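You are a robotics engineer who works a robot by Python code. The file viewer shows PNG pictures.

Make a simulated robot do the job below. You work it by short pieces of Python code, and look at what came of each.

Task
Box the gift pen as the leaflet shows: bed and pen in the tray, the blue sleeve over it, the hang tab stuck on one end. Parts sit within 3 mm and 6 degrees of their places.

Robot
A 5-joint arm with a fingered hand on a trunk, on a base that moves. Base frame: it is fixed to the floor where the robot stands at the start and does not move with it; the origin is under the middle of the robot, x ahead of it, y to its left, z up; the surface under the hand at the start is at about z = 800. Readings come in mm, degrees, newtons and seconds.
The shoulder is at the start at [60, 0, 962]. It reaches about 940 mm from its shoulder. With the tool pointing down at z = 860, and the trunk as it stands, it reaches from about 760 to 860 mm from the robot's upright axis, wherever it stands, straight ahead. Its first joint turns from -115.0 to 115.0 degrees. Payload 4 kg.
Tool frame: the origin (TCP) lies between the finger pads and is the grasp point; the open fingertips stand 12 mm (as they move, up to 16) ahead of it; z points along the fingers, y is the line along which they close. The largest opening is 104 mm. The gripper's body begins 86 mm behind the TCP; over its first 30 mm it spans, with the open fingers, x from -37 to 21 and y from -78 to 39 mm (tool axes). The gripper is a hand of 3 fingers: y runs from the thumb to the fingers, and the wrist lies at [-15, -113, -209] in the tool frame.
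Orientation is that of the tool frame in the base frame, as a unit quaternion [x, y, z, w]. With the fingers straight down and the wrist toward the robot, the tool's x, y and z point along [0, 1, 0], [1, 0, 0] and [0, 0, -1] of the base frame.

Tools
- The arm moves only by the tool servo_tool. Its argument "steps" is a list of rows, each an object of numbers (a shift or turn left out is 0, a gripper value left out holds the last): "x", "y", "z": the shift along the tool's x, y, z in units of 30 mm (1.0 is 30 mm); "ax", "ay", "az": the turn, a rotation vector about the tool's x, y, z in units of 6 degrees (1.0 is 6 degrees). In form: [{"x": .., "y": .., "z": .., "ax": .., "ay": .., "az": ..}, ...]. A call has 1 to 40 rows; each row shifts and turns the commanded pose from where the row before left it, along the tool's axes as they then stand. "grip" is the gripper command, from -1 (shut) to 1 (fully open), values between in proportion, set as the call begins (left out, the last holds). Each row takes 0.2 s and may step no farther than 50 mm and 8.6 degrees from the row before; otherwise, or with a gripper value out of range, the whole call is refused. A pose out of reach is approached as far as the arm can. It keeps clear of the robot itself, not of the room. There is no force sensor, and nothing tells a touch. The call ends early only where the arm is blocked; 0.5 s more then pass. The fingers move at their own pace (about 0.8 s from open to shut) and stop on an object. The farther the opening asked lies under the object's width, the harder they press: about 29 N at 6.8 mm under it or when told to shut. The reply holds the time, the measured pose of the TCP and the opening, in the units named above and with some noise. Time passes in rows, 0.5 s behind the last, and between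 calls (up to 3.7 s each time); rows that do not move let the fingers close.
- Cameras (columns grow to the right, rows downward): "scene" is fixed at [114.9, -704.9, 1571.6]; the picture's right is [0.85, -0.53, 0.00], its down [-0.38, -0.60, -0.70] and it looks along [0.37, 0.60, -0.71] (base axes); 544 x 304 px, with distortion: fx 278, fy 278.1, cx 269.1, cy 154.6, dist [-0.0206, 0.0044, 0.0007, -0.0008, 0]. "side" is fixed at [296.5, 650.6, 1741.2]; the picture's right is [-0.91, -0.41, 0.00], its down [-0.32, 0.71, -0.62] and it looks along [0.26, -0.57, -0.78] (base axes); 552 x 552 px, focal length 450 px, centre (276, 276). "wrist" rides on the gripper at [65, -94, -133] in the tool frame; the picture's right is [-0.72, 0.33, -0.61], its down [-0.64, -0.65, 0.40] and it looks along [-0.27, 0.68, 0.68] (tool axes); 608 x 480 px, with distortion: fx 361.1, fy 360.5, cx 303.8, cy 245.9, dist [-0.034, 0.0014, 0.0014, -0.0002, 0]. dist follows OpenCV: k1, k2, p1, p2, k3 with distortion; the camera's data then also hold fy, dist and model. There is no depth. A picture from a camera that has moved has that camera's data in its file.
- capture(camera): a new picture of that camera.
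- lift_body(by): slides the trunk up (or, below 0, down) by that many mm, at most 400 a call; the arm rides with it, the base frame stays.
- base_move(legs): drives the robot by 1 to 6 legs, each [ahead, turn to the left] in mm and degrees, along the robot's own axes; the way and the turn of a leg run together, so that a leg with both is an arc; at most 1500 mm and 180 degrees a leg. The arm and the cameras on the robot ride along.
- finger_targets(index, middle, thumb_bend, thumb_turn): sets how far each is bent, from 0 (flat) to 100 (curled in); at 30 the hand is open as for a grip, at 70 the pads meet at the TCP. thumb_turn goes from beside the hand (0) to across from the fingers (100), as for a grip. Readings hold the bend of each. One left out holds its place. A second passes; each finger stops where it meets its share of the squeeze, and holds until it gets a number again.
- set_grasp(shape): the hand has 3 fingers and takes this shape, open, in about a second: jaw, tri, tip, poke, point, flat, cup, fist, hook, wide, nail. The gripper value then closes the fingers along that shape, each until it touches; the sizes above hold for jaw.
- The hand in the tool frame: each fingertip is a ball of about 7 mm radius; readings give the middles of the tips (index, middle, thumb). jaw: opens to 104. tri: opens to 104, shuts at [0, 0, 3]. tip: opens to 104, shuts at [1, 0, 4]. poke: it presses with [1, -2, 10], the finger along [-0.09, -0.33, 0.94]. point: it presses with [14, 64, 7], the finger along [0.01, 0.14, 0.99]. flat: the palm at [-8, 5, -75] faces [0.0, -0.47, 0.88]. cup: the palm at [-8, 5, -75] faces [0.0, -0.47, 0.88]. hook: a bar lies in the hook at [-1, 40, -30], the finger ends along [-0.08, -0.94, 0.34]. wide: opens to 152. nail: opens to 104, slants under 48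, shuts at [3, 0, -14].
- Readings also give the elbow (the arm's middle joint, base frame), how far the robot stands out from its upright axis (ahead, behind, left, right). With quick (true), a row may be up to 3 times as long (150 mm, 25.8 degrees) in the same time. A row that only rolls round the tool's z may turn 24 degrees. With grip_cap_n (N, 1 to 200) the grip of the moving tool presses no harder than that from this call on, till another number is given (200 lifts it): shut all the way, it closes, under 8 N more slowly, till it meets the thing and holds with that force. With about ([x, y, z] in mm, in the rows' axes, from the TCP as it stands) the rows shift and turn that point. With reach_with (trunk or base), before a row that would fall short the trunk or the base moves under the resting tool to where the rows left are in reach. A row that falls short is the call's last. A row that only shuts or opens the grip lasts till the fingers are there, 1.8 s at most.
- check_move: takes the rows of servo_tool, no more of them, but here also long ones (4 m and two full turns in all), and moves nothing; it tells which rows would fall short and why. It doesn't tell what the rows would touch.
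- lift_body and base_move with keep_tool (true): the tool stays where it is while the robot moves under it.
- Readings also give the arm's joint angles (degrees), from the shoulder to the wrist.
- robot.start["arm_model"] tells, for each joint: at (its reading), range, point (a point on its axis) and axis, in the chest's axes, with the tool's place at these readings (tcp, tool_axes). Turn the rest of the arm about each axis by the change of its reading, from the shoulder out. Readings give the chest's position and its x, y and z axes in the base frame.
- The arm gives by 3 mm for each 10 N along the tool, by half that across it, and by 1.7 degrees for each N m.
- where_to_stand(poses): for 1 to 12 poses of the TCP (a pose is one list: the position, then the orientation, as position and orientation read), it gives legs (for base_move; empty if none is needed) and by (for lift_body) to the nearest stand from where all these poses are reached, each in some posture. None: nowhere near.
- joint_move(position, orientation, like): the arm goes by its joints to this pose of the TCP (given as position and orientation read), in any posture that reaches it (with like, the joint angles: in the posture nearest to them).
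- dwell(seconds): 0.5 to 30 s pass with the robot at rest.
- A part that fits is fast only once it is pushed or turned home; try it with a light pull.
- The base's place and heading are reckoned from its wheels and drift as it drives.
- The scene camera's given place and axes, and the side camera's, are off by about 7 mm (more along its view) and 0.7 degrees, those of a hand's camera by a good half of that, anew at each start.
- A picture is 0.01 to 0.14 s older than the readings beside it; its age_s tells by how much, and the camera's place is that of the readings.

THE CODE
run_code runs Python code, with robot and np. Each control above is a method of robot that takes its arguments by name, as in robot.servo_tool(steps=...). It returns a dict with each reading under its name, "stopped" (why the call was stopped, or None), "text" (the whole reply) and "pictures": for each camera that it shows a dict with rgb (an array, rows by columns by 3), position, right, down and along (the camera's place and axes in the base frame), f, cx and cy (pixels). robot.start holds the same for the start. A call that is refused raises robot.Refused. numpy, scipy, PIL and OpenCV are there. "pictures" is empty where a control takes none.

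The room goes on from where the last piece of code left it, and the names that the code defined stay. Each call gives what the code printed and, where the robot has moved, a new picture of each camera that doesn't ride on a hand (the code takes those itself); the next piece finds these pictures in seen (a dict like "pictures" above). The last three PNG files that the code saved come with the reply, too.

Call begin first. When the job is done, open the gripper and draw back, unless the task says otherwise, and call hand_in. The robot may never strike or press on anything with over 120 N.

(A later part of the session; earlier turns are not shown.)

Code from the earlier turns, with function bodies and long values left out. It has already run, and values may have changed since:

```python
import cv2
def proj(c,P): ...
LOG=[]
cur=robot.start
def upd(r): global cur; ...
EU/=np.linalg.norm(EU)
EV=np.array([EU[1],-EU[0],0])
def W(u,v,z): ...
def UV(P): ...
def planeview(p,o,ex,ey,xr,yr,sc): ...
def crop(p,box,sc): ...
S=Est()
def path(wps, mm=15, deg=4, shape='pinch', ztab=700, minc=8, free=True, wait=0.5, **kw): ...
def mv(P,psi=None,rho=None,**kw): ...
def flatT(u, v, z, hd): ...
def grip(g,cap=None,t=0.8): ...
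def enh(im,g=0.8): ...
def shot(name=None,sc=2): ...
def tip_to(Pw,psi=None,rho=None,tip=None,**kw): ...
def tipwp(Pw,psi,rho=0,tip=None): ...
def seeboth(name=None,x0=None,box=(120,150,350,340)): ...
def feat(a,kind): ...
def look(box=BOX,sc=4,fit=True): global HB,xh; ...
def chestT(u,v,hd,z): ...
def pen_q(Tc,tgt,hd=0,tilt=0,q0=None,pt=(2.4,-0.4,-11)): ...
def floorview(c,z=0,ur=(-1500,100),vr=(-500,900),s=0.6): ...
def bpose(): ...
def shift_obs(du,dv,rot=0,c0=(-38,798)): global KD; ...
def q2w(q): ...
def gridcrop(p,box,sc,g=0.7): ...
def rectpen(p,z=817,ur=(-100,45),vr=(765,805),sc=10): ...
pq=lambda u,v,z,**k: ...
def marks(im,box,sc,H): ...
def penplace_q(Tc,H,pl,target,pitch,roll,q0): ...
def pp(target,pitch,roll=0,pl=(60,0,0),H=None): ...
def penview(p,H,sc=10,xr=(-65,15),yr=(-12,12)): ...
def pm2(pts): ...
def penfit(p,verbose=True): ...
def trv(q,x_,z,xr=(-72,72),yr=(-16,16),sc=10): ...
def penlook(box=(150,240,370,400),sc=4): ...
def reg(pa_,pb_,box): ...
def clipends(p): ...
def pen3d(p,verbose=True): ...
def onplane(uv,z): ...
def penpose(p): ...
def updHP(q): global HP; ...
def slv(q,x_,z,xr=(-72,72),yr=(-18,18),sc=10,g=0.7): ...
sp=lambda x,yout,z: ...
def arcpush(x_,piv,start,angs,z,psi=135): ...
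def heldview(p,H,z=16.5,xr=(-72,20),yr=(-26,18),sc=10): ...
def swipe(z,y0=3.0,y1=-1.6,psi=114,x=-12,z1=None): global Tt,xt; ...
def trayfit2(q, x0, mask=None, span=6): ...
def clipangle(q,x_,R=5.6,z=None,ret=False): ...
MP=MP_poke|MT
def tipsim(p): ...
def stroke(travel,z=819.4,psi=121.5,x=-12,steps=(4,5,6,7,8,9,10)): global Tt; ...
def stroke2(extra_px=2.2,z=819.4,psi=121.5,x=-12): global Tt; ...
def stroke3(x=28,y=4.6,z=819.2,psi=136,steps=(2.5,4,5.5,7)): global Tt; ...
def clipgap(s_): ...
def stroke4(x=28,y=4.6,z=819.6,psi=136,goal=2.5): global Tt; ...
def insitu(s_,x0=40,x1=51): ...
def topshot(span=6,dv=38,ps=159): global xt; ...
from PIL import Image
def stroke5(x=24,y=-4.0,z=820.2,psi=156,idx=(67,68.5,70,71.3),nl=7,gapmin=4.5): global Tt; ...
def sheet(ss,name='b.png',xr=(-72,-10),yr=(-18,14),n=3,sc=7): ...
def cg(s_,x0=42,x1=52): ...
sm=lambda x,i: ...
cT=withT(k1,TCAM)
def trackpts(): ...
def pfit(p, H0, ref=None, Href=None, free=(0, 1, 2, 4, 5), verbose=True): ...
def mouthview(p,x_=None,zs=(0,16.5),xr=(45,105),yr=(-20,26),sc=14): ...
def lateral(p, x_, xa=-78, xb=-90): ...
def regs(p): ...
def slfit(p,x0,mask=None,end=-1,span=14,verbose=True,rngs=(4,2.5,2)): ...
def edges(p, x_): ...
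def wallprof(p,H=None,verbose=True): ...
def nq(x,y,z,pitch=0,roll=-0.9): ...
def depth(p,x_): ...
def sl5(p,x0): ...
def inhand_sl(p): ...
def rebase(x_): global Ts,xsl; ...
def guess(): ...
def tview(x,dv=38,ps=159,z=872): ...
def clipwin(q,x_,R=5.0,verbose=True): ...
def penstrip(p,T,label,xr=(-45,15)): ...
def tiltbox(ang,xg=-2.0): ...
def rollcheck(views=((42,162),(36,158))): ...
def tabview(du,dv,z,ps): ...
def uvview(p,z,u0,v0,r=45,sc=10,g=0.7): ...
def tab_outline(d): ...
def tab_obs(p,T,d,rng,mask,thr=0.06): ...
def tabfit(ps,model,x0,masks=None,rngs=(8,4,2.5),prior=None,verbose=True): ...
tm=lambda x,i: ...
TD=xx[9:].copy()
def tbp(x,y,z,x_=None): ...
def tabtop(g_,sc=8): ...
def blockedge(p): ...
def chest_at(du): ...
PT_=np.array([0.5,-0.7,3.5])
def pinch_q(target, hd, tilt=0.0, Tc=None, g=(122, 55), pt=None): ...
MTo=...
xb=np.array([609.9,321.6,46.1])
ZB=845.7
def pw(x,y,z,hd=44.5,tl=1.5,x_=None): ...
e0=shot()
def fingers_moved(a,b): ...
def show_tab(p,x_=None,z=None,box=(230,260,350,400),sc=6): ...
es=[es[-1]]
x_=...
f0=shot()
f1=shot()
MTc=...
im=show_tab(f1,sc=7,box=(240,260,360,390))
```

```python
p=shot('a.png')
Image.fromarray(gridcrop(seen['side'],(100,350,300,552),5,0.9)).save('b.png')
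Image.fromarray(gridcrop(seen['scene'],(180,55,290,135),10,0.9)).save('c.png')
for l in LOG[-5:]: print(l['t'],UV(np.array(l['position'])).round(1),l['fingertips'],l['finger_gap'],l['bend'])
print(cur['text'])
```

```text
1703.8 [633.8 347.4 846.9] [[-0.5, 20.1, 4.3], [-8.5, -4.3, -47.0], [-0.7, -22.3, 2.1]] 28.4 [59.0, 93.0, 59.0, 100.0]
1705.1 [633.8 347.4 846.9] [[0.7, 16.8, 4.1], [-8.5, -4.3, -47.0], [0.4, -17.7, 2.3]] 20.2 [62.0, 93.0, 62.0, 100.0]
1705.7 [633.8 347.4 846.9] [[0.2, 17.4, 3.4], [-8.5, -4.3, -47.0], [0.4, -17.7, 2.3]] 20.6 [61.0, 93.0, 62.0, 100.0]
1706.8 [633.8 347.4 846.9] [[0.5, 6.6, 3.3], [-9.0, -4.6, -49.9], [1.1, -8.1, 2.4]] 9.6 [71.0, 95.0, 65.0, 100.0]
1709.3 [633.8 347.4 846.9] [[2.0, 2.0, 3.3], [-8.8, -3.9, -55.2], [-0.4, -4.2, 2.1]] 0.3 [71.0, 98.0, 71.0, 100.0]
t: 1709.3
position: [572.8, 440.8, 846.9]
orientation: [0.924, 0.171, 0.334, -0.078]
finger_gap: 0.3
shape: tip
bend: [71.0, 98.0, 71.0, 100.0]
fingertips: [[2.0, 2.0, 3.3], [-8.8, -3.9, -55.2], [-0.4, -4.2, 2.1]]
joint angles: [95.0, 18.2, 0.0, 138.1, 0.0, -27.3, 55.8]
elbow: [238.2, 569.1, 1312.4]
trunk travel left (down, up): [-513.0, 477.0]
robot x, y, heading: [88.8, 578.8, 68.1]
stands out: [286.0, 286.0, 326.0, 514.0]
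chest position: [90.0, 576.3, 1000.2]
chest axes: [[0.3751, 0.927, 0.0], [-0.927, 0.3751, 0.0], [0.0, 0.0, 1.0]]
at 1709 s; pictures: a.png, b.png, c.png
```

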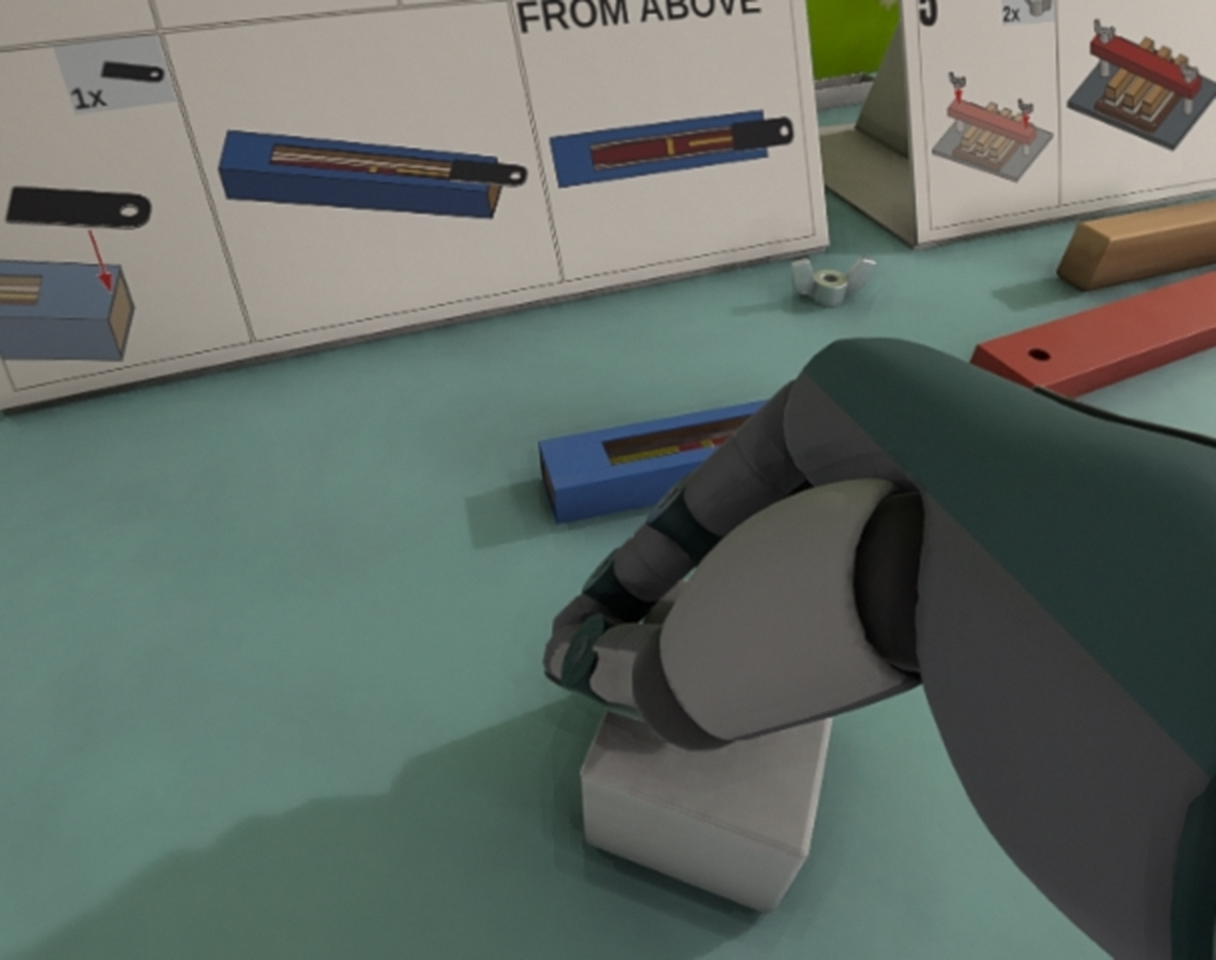

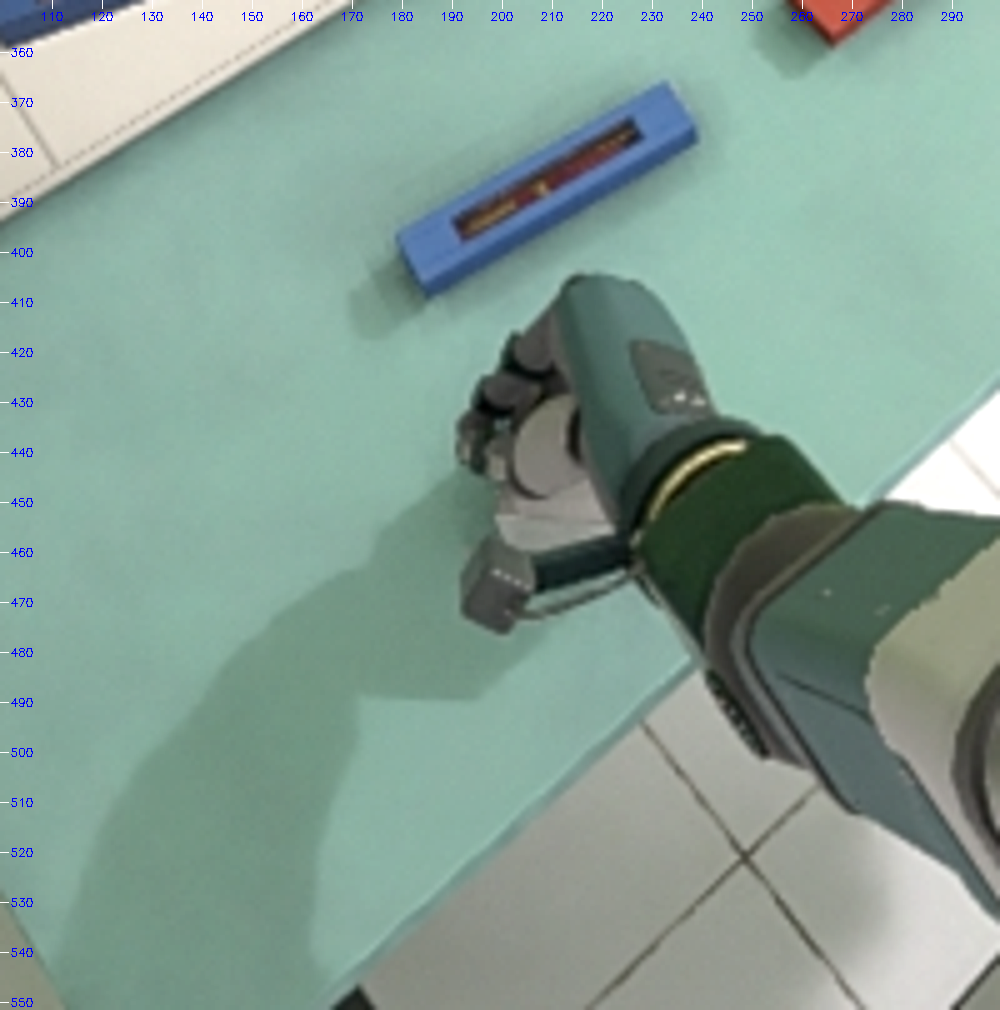

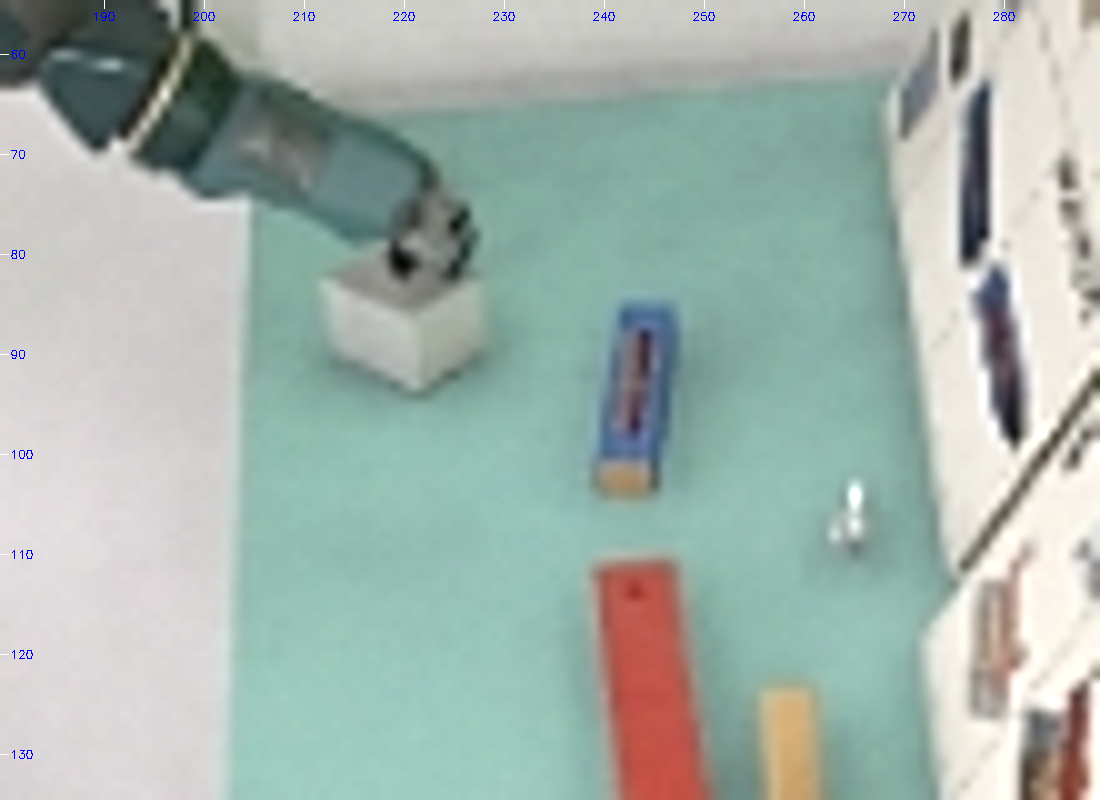

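```python
fs=[]
for g_ in(-0.9,-0.8,-0.7,-0.55):
    grip(g_,t=0.8);fs.append(shot())
Image.fromarray(np.vstack([np.hstack([show_tab(f_,sc=5,box=(240,270,360,380)) for f_ in fs[i:i+2]]) for i in(0,2)])).save('a.png')
```

```text
grip -0.9 gap 2.0 [[0.0, 10.2, 4.6], [-9.3, -4.0, -46.4], [0.6, -10.8, 3.5]] [66.0, 93.0, 69.0, 100.0]
grip -0.8 gap 6.2 [[-0.4, 11.8, 4.4], [-9.3, -4.0, -46.4], [-1.5, -12.6, 3.6]] [65.0, 93.0, 67.0, 100.0]
grip -0.7 gap 11.6 [[0.6, 14.0, 4.8], [-9.3, -4.0, -46.4], [0.1, -16.0, 3.1]] [63.0, 93.0, 65.0, 100.0]
grip -0.55 gap 19.0 [[0.9, 18.0, 5.2], [-9.3, -4.0, -46.4], [0.4, -20.5, 3.1]] [60.0, 93.0, 62.0, 100.0]
at 1725 s; pictures: scene, side, a.png
```

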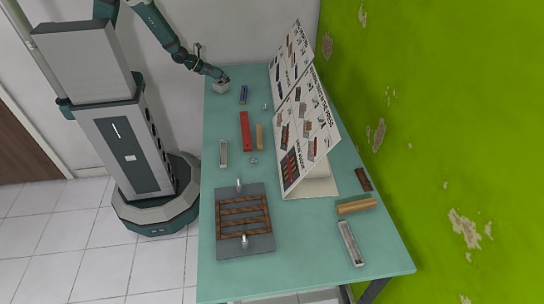

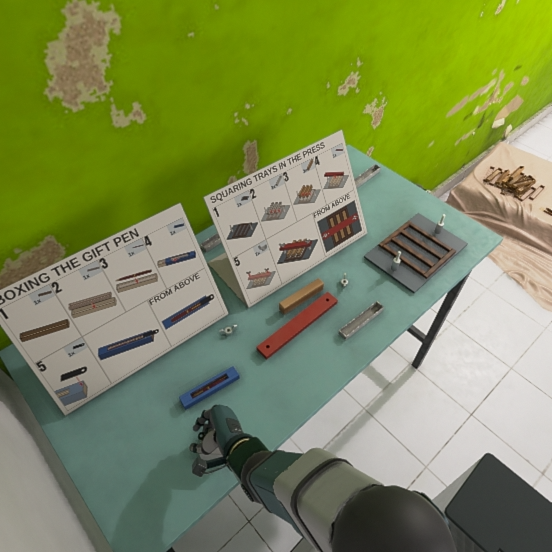

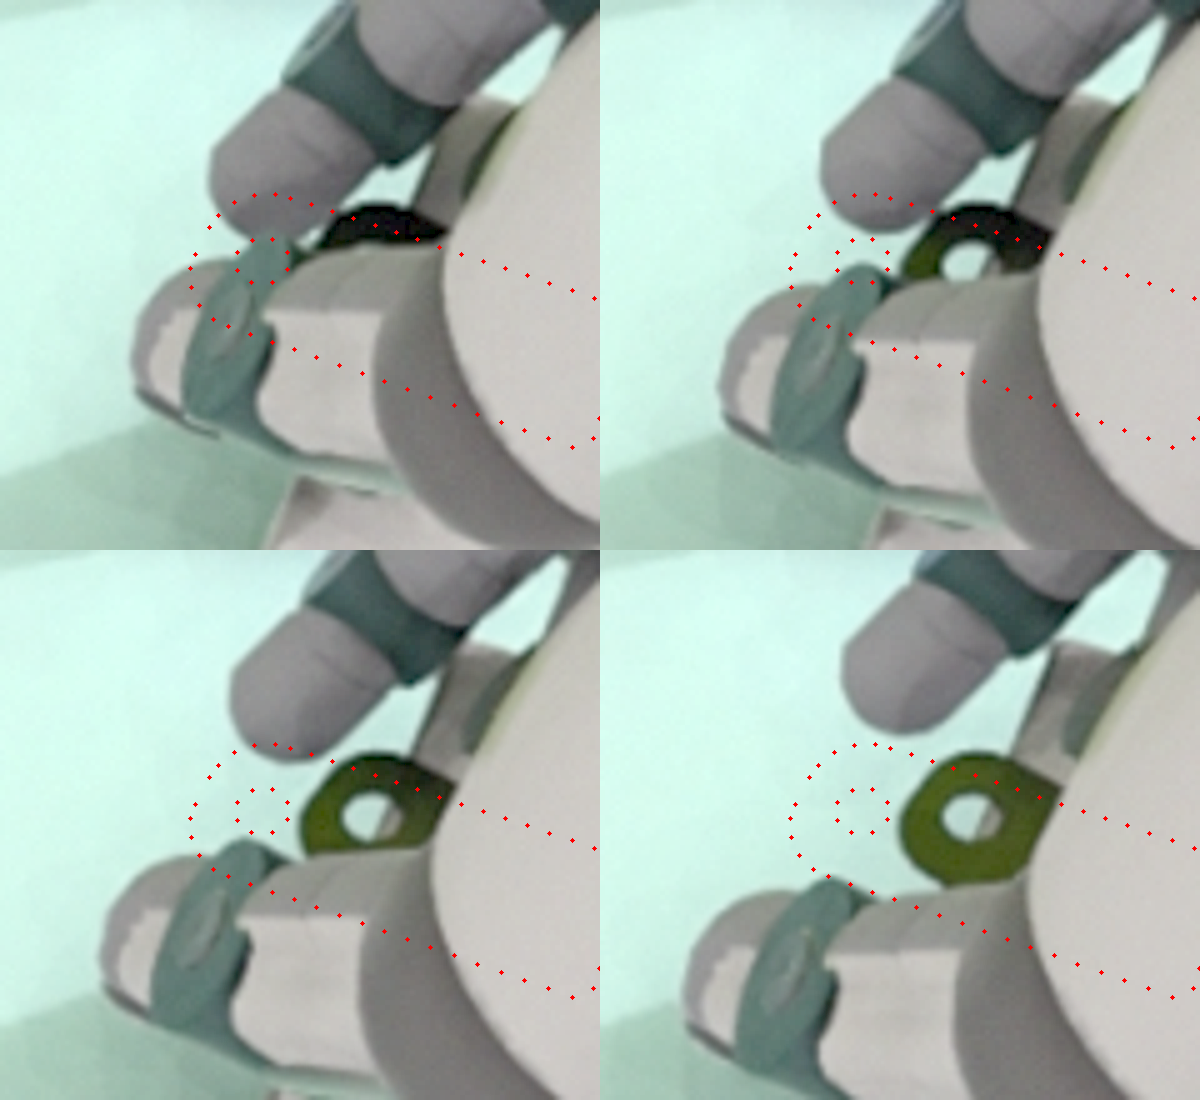

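```python
path([pw(42,0,ZB+4),pw(48,0,875),pw(40,0,905)],mm=3,shape='tip',wait=0)
mv(W(590,360,915),145,0,shape='tip',deg=5,wait=0)
upd(robot.set_grasp(shape='flat'));upd(robot.set_grasp(shape='poke'));grip(-1,cap=12,t=0.5)
g_=xb+np.r_[-8,-8,0]
def tabtop(g_,sc=8,mask=None):
    c=UV(tbp(21,0,0,g_));mv(W(c[0]-42,c[1]+30,888),153,0,shape='poke',mm=12);q=shot()
    s_=3;r=40;im=planeview(q,W(c[0],c[1],ZB),EU,-EV,(-r,r),(-r,r),s_).astype(float).max(2);m=((im<0.5*np.percentile(im,60))&(im>3)).astype(np.uint8)
    n,lab,st,ce=cv2.connectedComponentsWithStats(m);k=1+np.argmin([abs(s[4]/s_**2-620) for s in st[1:]]);yy,xx=np.where(lab==k);Pp=np.c_[xx/s_-r+c[0],yy/s_-r+c[1]]
    mu=Pp.mean(0);e=np.linalg.svd(Pp-mu,full_matrices=False)[2][0];h0=np.radians(g_[2]);e=e*np.sign(e@[np.cos(h0),np.sin(h0)]);g=np.r_[mu-19.9*e,np.degrees(np.arctan2(e[1],e[0]))];print('blob',g.round(1),st[k,4]/9)
    x_=tabfit([q],tm,g,masks=[MP if mask is None else mask],rngs=(7,4,2.5,2))
    Image.fromarray(uvview(q,ZB,612,322,r=46,sc=sc)).save('a.png');return x_,q
ZB=845.5
xb,q=tabtop(g_)
```

```text
grip -1 gap 0.0 [[2.2, 0.0, 2.7], [-8.5, -3.8, -47.2], [6.1, -2.8, -41.1]] [71.0, 93.0, 100.0, 100.0]
blob [605.6 316.1  44.2] 719.1111111111111
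tab [606.62 312.37  58.89] n 57 med 0.08
at 1737 s; pictures: scene, side, a.png
```

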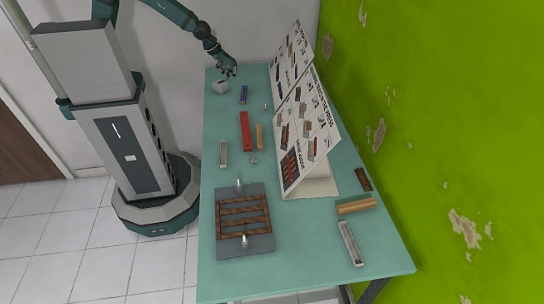

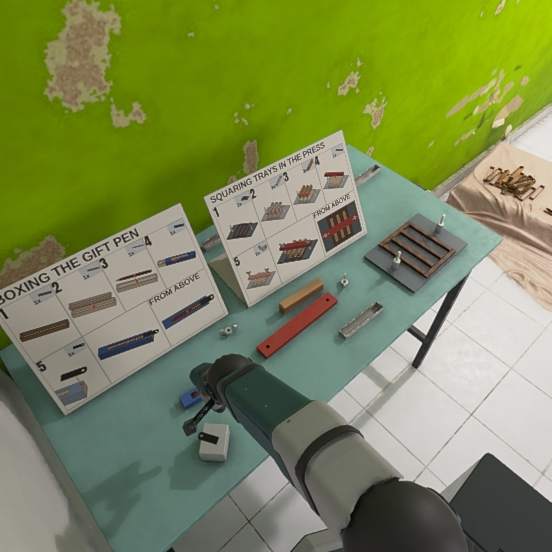

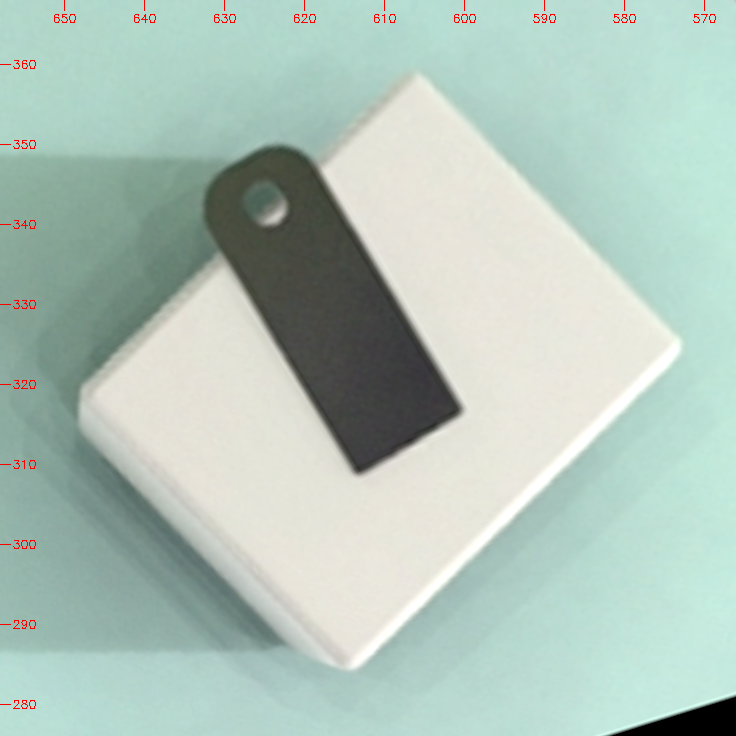

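```python
mv(W(560,345,900),143,0,shape='poke',wait=0)
upd(robot.set_grasp(shape='flat'));upd(robot.set_grasp(shape='nail'));grip(-0.25,cap=12,t=1.0);na=shot();fa=np.array(cur['fingertips'])
im=gridcrop(na,(295,235,355,295),14,0.5)
u=proj(cT,[fa[0]])[0];rr_=7*361/np.linalg.norm(fa[0]-cT['position']);cv2.circle(im,(int((u[0]+.5-295)*14),int((u[1]+.5-235)*14)),int(rr_*14),(255,0,0),1)
for a in(0,2,4,6):
    for x in(-4,0,4):
        u=proj(cT,[[fa[0,0]+x,fa[0,1]-a,-5.8]])[0];cv2.circle(im,(int((u[0]+.5-295)*14),int((u[1]+.5-235)*14)),3,(255,255,0) if a else (255,0,255),-1)
im2=gridcrop(na,(260,330,320,390),14,0.5)
Image.fromarray(np.hstack([im,im2])).save('a.png')
Image.fromarray(gridcrop(seen['side'],(190,370,270,450),10,0.8)).save('b.png')
```

```text
grip -0.25 gap 39.9 [[0.8, 26.9, -14.1], [-9.6, -4.0, -46.8], [2.7, -28.0, -14.8]] [66.0, 93.0, 43.0, 100.0]
at 1743 s; pictures: scene, side, a.png, b.png
```

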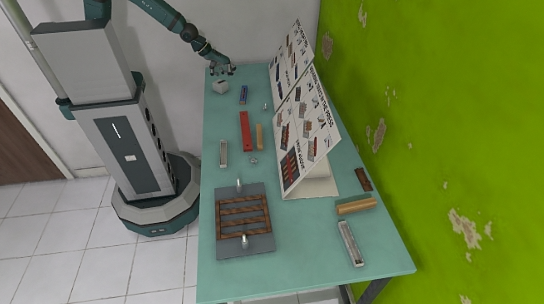

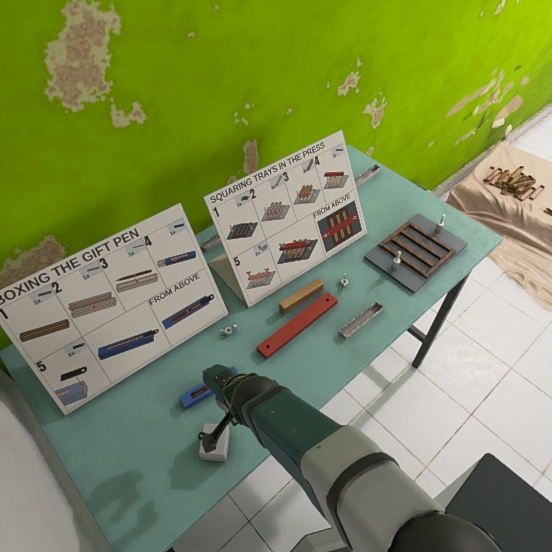

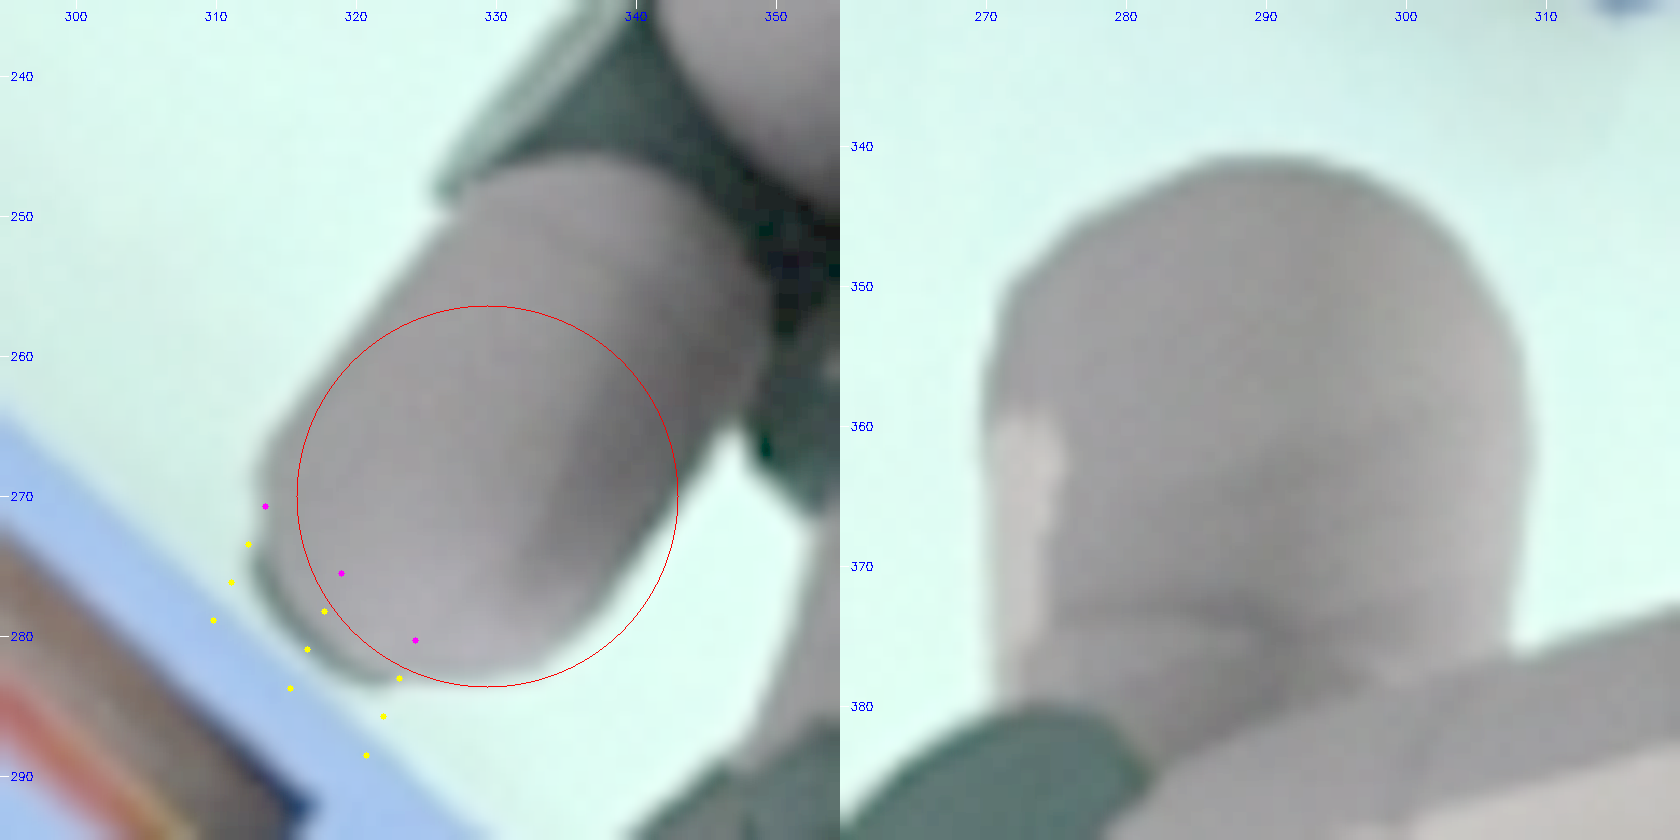

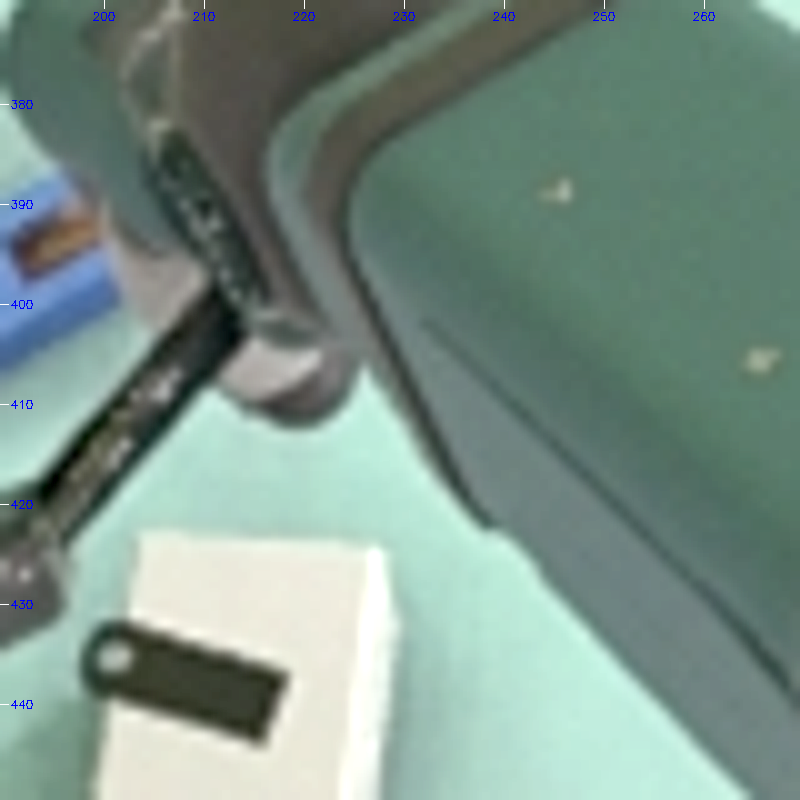

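```python
NI=np.array([0.9,23.2,-5.8]);ZK=844.8
MNw=pm2([(615,545),(625,520),(690,430),(800,365),(840,330),(1216,430),(1216,960),(520,960),(490,800),(535,760),(535,690),(580,675),(622,700),(630,740),(660,700),(672,570),(640,575)])
tip_to(W(610,346.5,870),146.5,-1.5,tip=NI,shape='nail',wait=0)
path([tipwp(W(610,346.5,ZK+4),146.5,-1.5,NI)],mm=3,shape='nail');h0=shot('b.png');x_=tabfit([h0],tm,xb,masks=[MNw],rngs=(5,3,2));hs=[h0]
for z in(1.5,0.5,-0.3,-1.0):
    path([tipwp(W(610,346,ZK+z),146.5,-1.5,NI)],mm=0.8,shape='nail',free=False);hs.append(shot());x_=tabfit([hs[-1]],tm,xb,masks=[MNw],rngs=(5,3,2),verbose=False);print(z,x_.round(2),S.e.round(1),cur['fingertips'][0],reg(h0,hs[-1],(310,255,345,287))[:2])
Image.fromarray(np.hstack([show_tab(h_,sc=6,box=(240,240,360,390)) for h_ in(hs[0],hs[-1])])).save('a.png')
```

```text
tab [606.16 311.05  58.92] n 50 med 0.2
1.5 [607.48 310.44  58.91] [ 0.7 -0.2  1.6] [0.8, 26.9, -14.1] [ 0.   -0.12]
0.5 [607.42 310.46  58.98] [ 0.4 -0.2  0.8] [0.8, 26.9, -14.1] [-0.12  0.  ]
-0.3 [606.93 311.34  58.92] [ 0.7 -0.6 -0.3] [0.8, 26.9, -14.1] [ 0.12 -0.25]
-1.0 [607.31 310.29  58.82] [ 0.8 -0.6  0.6] [0.9, 27.0, -15.2] [-0.12 -0.62]
at 1751 s; pictures: scene, side, b.png, a.png
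```

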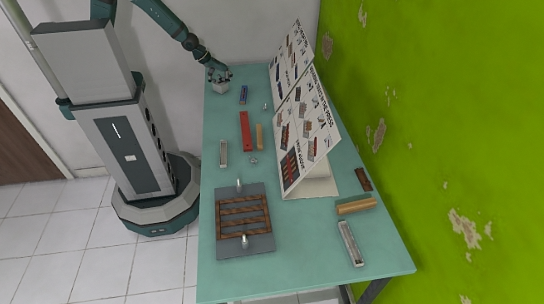

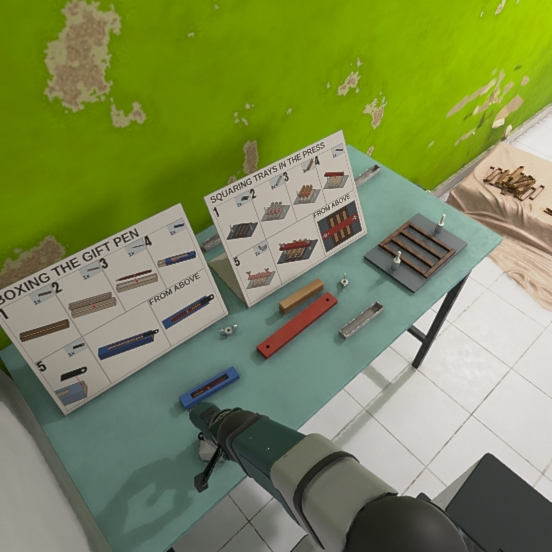

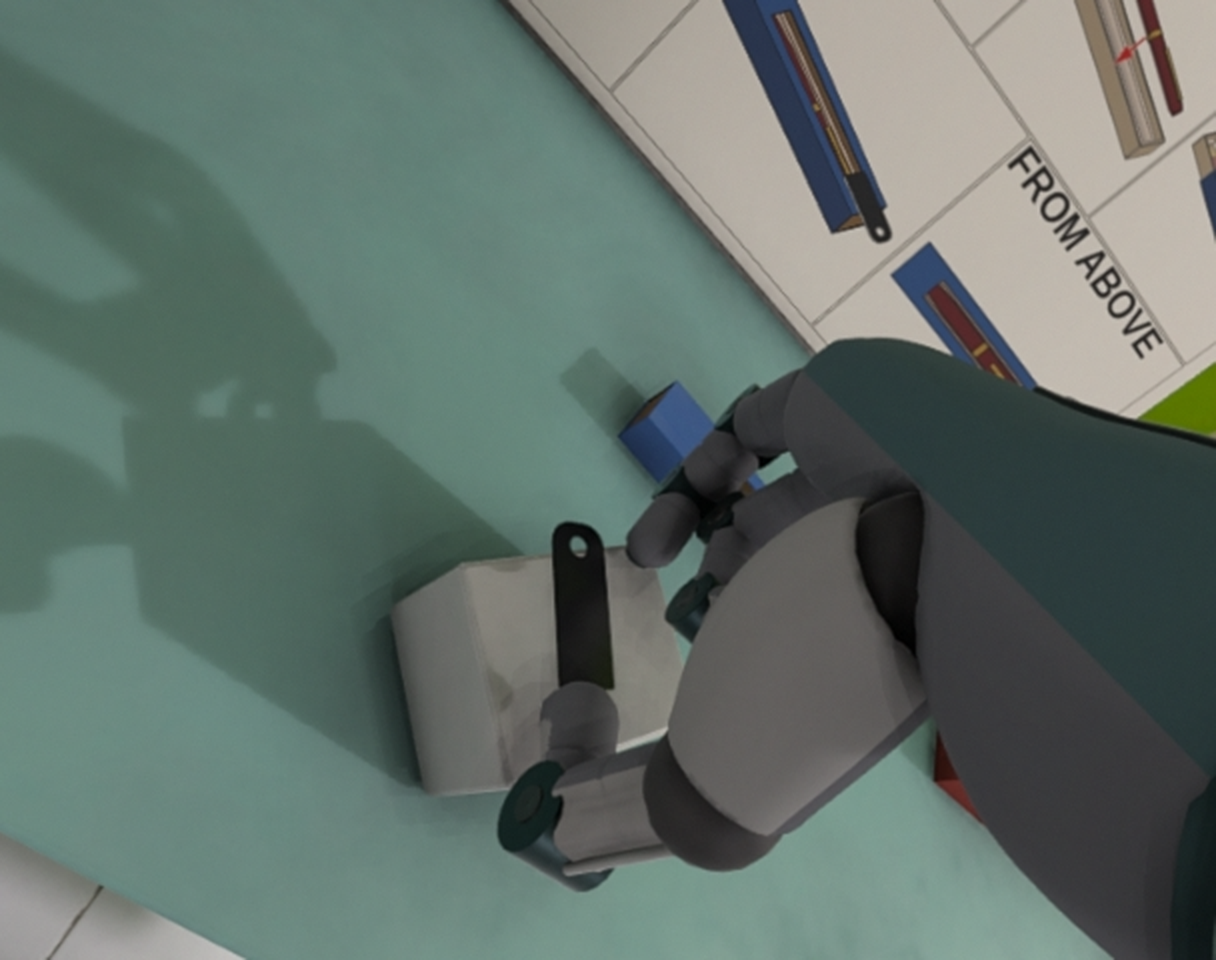

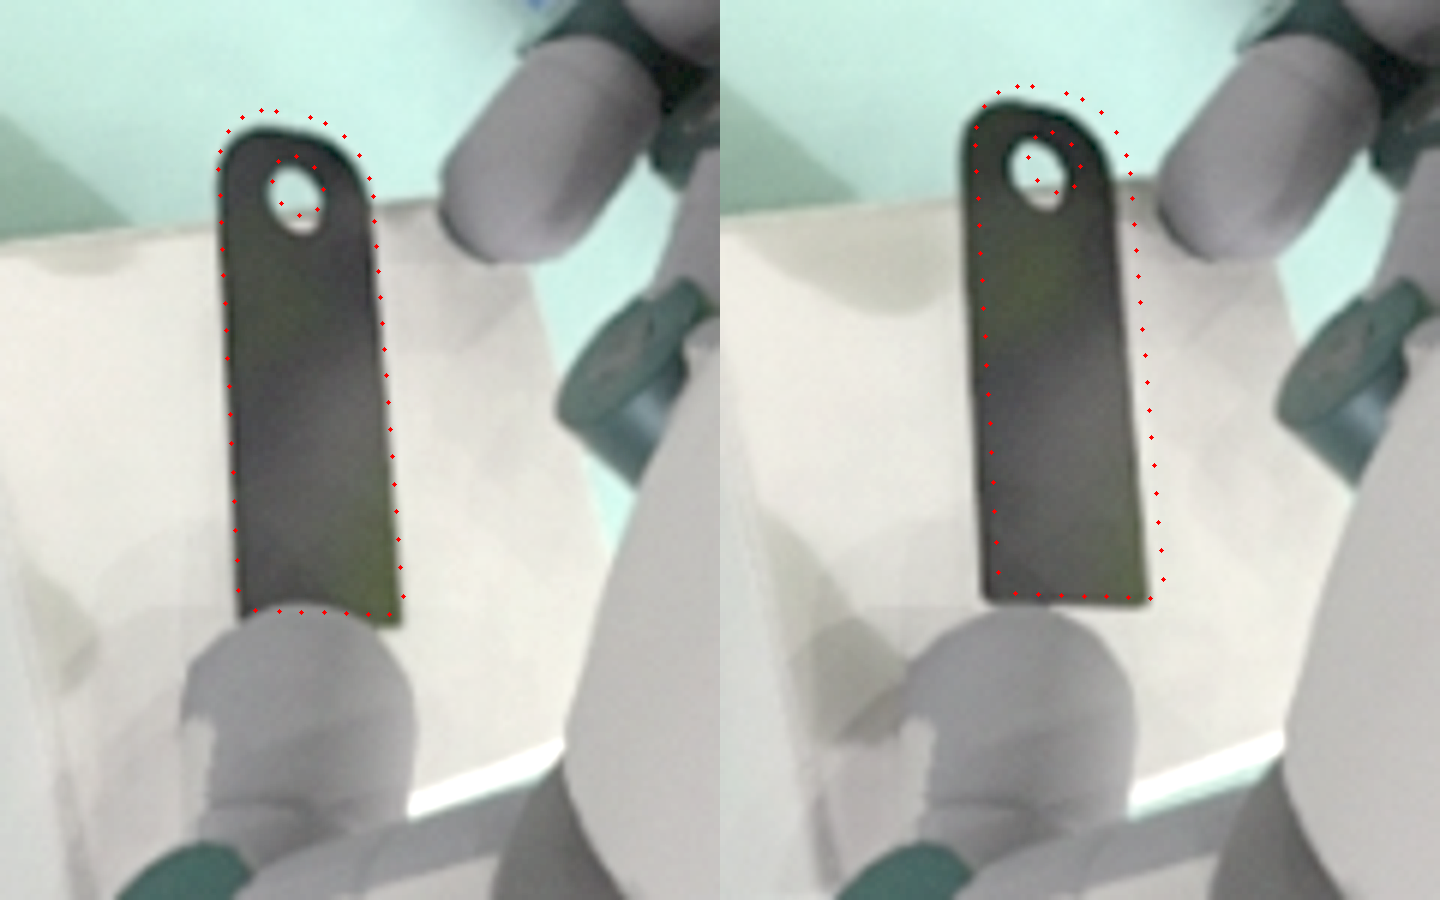

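```python
def blobfit(q,g_,mask,z=None,r=36,rngs=(6,3,2)):
    z=ZB if z is None else z;c=UV(tbp(21,0,0,g_));s_=3
    im=planeview(q,W(c[0],c[1],z),EU,-EV,(-r,r),(-r,r),s_).astype(float).max(2);mk=planeview(dict(q,rgb=np.repeat(mask[...,None].astype(np.uint8)*255,3,2)),W(c[0],c[1],z),EU,-EV,(-r,r),(-r,r),s_)[...,0]>100
    lo=np.percentile(im[~mk&(im>3)],75);dark=np.clip((0.75-im/lo)*4,-1,1)*(~mk)*(im>3);best=None
    X,Y=np.meshgrid(np.arange(-2.5,45,1.0),np.arange(-10.5,11,1.0));wt=np.where((X>0)&(X<41.5)&(np.abs(Y)<7.9),1.0,-1.0)
    for h in g_[2]+np.arange(-45,45.1,3):
        ch,sh_=np.cos(np.radians(h)),np.sin(np.radians(h));K=np.zeros((int(60*s_)+1,)*2,np.float32);a=((X-21)*ch-Y*sh_+30)*s_;b=((X-21)*sh_+Y*ch+30)*s_;np.add.at(K,(b.round().astype(int),a.round().astype(int)),wt)
        R=cv2.filter2D(dark.astype(np.float32),-1,K,borderType=cv2.BORDER_CONSTANT);k=np.unravel_index(R.argmax(),R.shape)
        if best is None or R.max()>best[0]: best=(R.max(),np.r_[c[0]-r+k[1]/s_-21*ch,c[1]-r+k[0]/s_-21*sh_,h])
    return tabfit([q],lambda x,i:(flatT(x[0],x[1],z,x[2]),TD),best[1],masks=[mask],rngs=rngs)
path([tipwp(W(611,343,ZK-1.2),146.5,-1.5,NI),tipwp(W(616.5,336.5,ZK-1.2),146.5,-1.5,NI)],mm=0.7,shape='nail',free=False);h1=shot();print(S.e.round(1),cur['fingertips'][0],reg(h0,h1,(310,255,345,287))[:2])
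x_=blobfit(h1,xb,MNw)
Image.fromarray(show_tab(h1,x_,sc=6,box=(230,230,370,390))).save('a.png')
```

```text
[-1.  -0.2  0.7] [0.9, 27.0, -15.2] [ 3.62 -4.5 ]
tab [610.27 309.73  49.9 ] n 53 med 0.19
at 1755 s; pictures: scene, side, a.png
```

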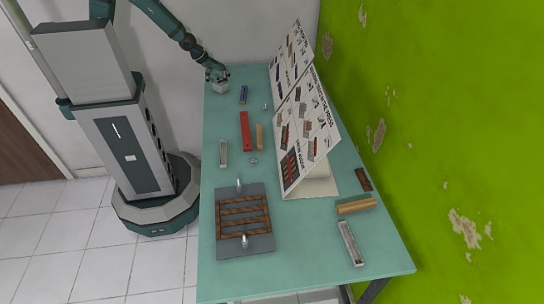

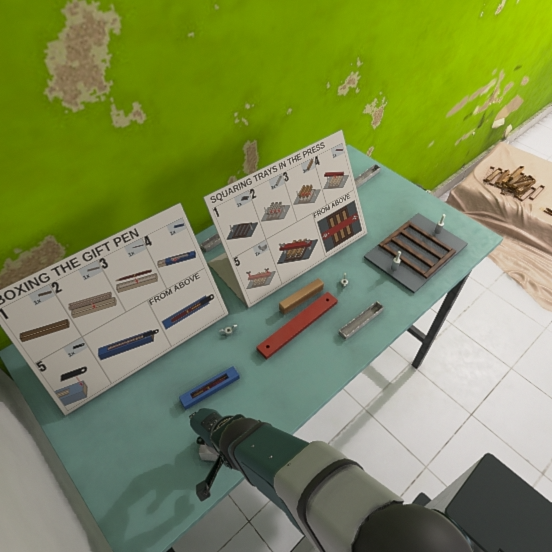

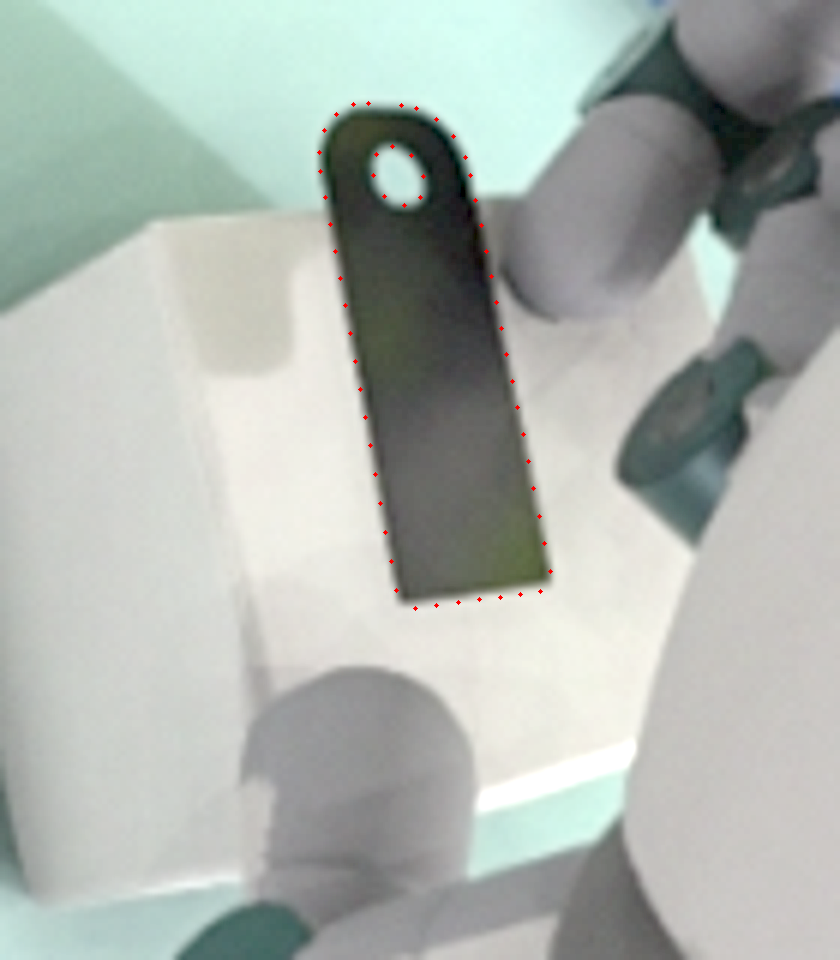

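```python
xb=x_.copy();NT=np.array([2.7,-23.8,-5.8])
path([tipwp(W(615.5,338,ZK+1),146.5,-1.5,NI),tipwp(W(615,340,ZK+8),146.5,-1.5,NI)],mm=1.5,shape='nail',wait=0)
path([tipwp(W(626.5,303.5,ZK+7),139.5,1.0,NT)],mm=3,deg=2,shape='nail');h2=shot();xb=blobfit(h2,xb,MNw)
st=UV(tbp(4,-12.5,0))[:2]+[3.5,0];print(st)
path([tipwp(W(st[0],st[1],ZK+1),139.5,1.0,NT),tipwp(W(st[0],st[1],ZK-0.8),139.5,1.0,NT)],mm=0.8,shape='nail',free=False);h3=shot();print(S.e.round(1),cur['fingertips'][::2],reg(h2,h3,(268,338,312,365))[:2])
pv=UV(tbp(32,0,0))[:2];s0=st-[3.5,0]-pv
def arcpt(a): a=np.radians(a);r=pv+[s0[0]*np.cos(a)-s0[1]*np.sin(a),s0[0]*np.sin(a)+s0[1]*np.cos(a)]+[3.5,0];return tipwp(W(r[0],r[1],ZK-0.8),139.5,1.0,NT)
path([arcpt(a) for a in(-5,-10,-15,-20,-25)],mm=0.8,shape='nail',free=False);h4=shot();print(S.e.round(1),cur['fingertips'][::2],reg(h2,h4,(268,338,312,365))[:2])
x_=blobfit(h4,xb,MNw)
Image.fromarray(np.hstack([show_tab(h3,xb,sc=5,box=(220,230,380,410)),show_tab(h4,x_,sc=5,box=(220,230,380,410))])).save('a.png')
```

```text
tab [609.78 309.36  49.87] n 41 med 0.19
[625.42 304.36]
[-0.4  0.6  0.2] [[0.9, 27.0, -15.2], [2.7, -28.0, -14.8]] [ 7. -7.]
[0.4 0.3 0.1] [[0.9, 27.0, -15.2], [2.7, -28.0, -14.8]] [-2.62 -7.  ]
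tab [603.19 315.24  38.52] n 44 med 0.21
at 1767 s; pictures: scene, side, a.png
```

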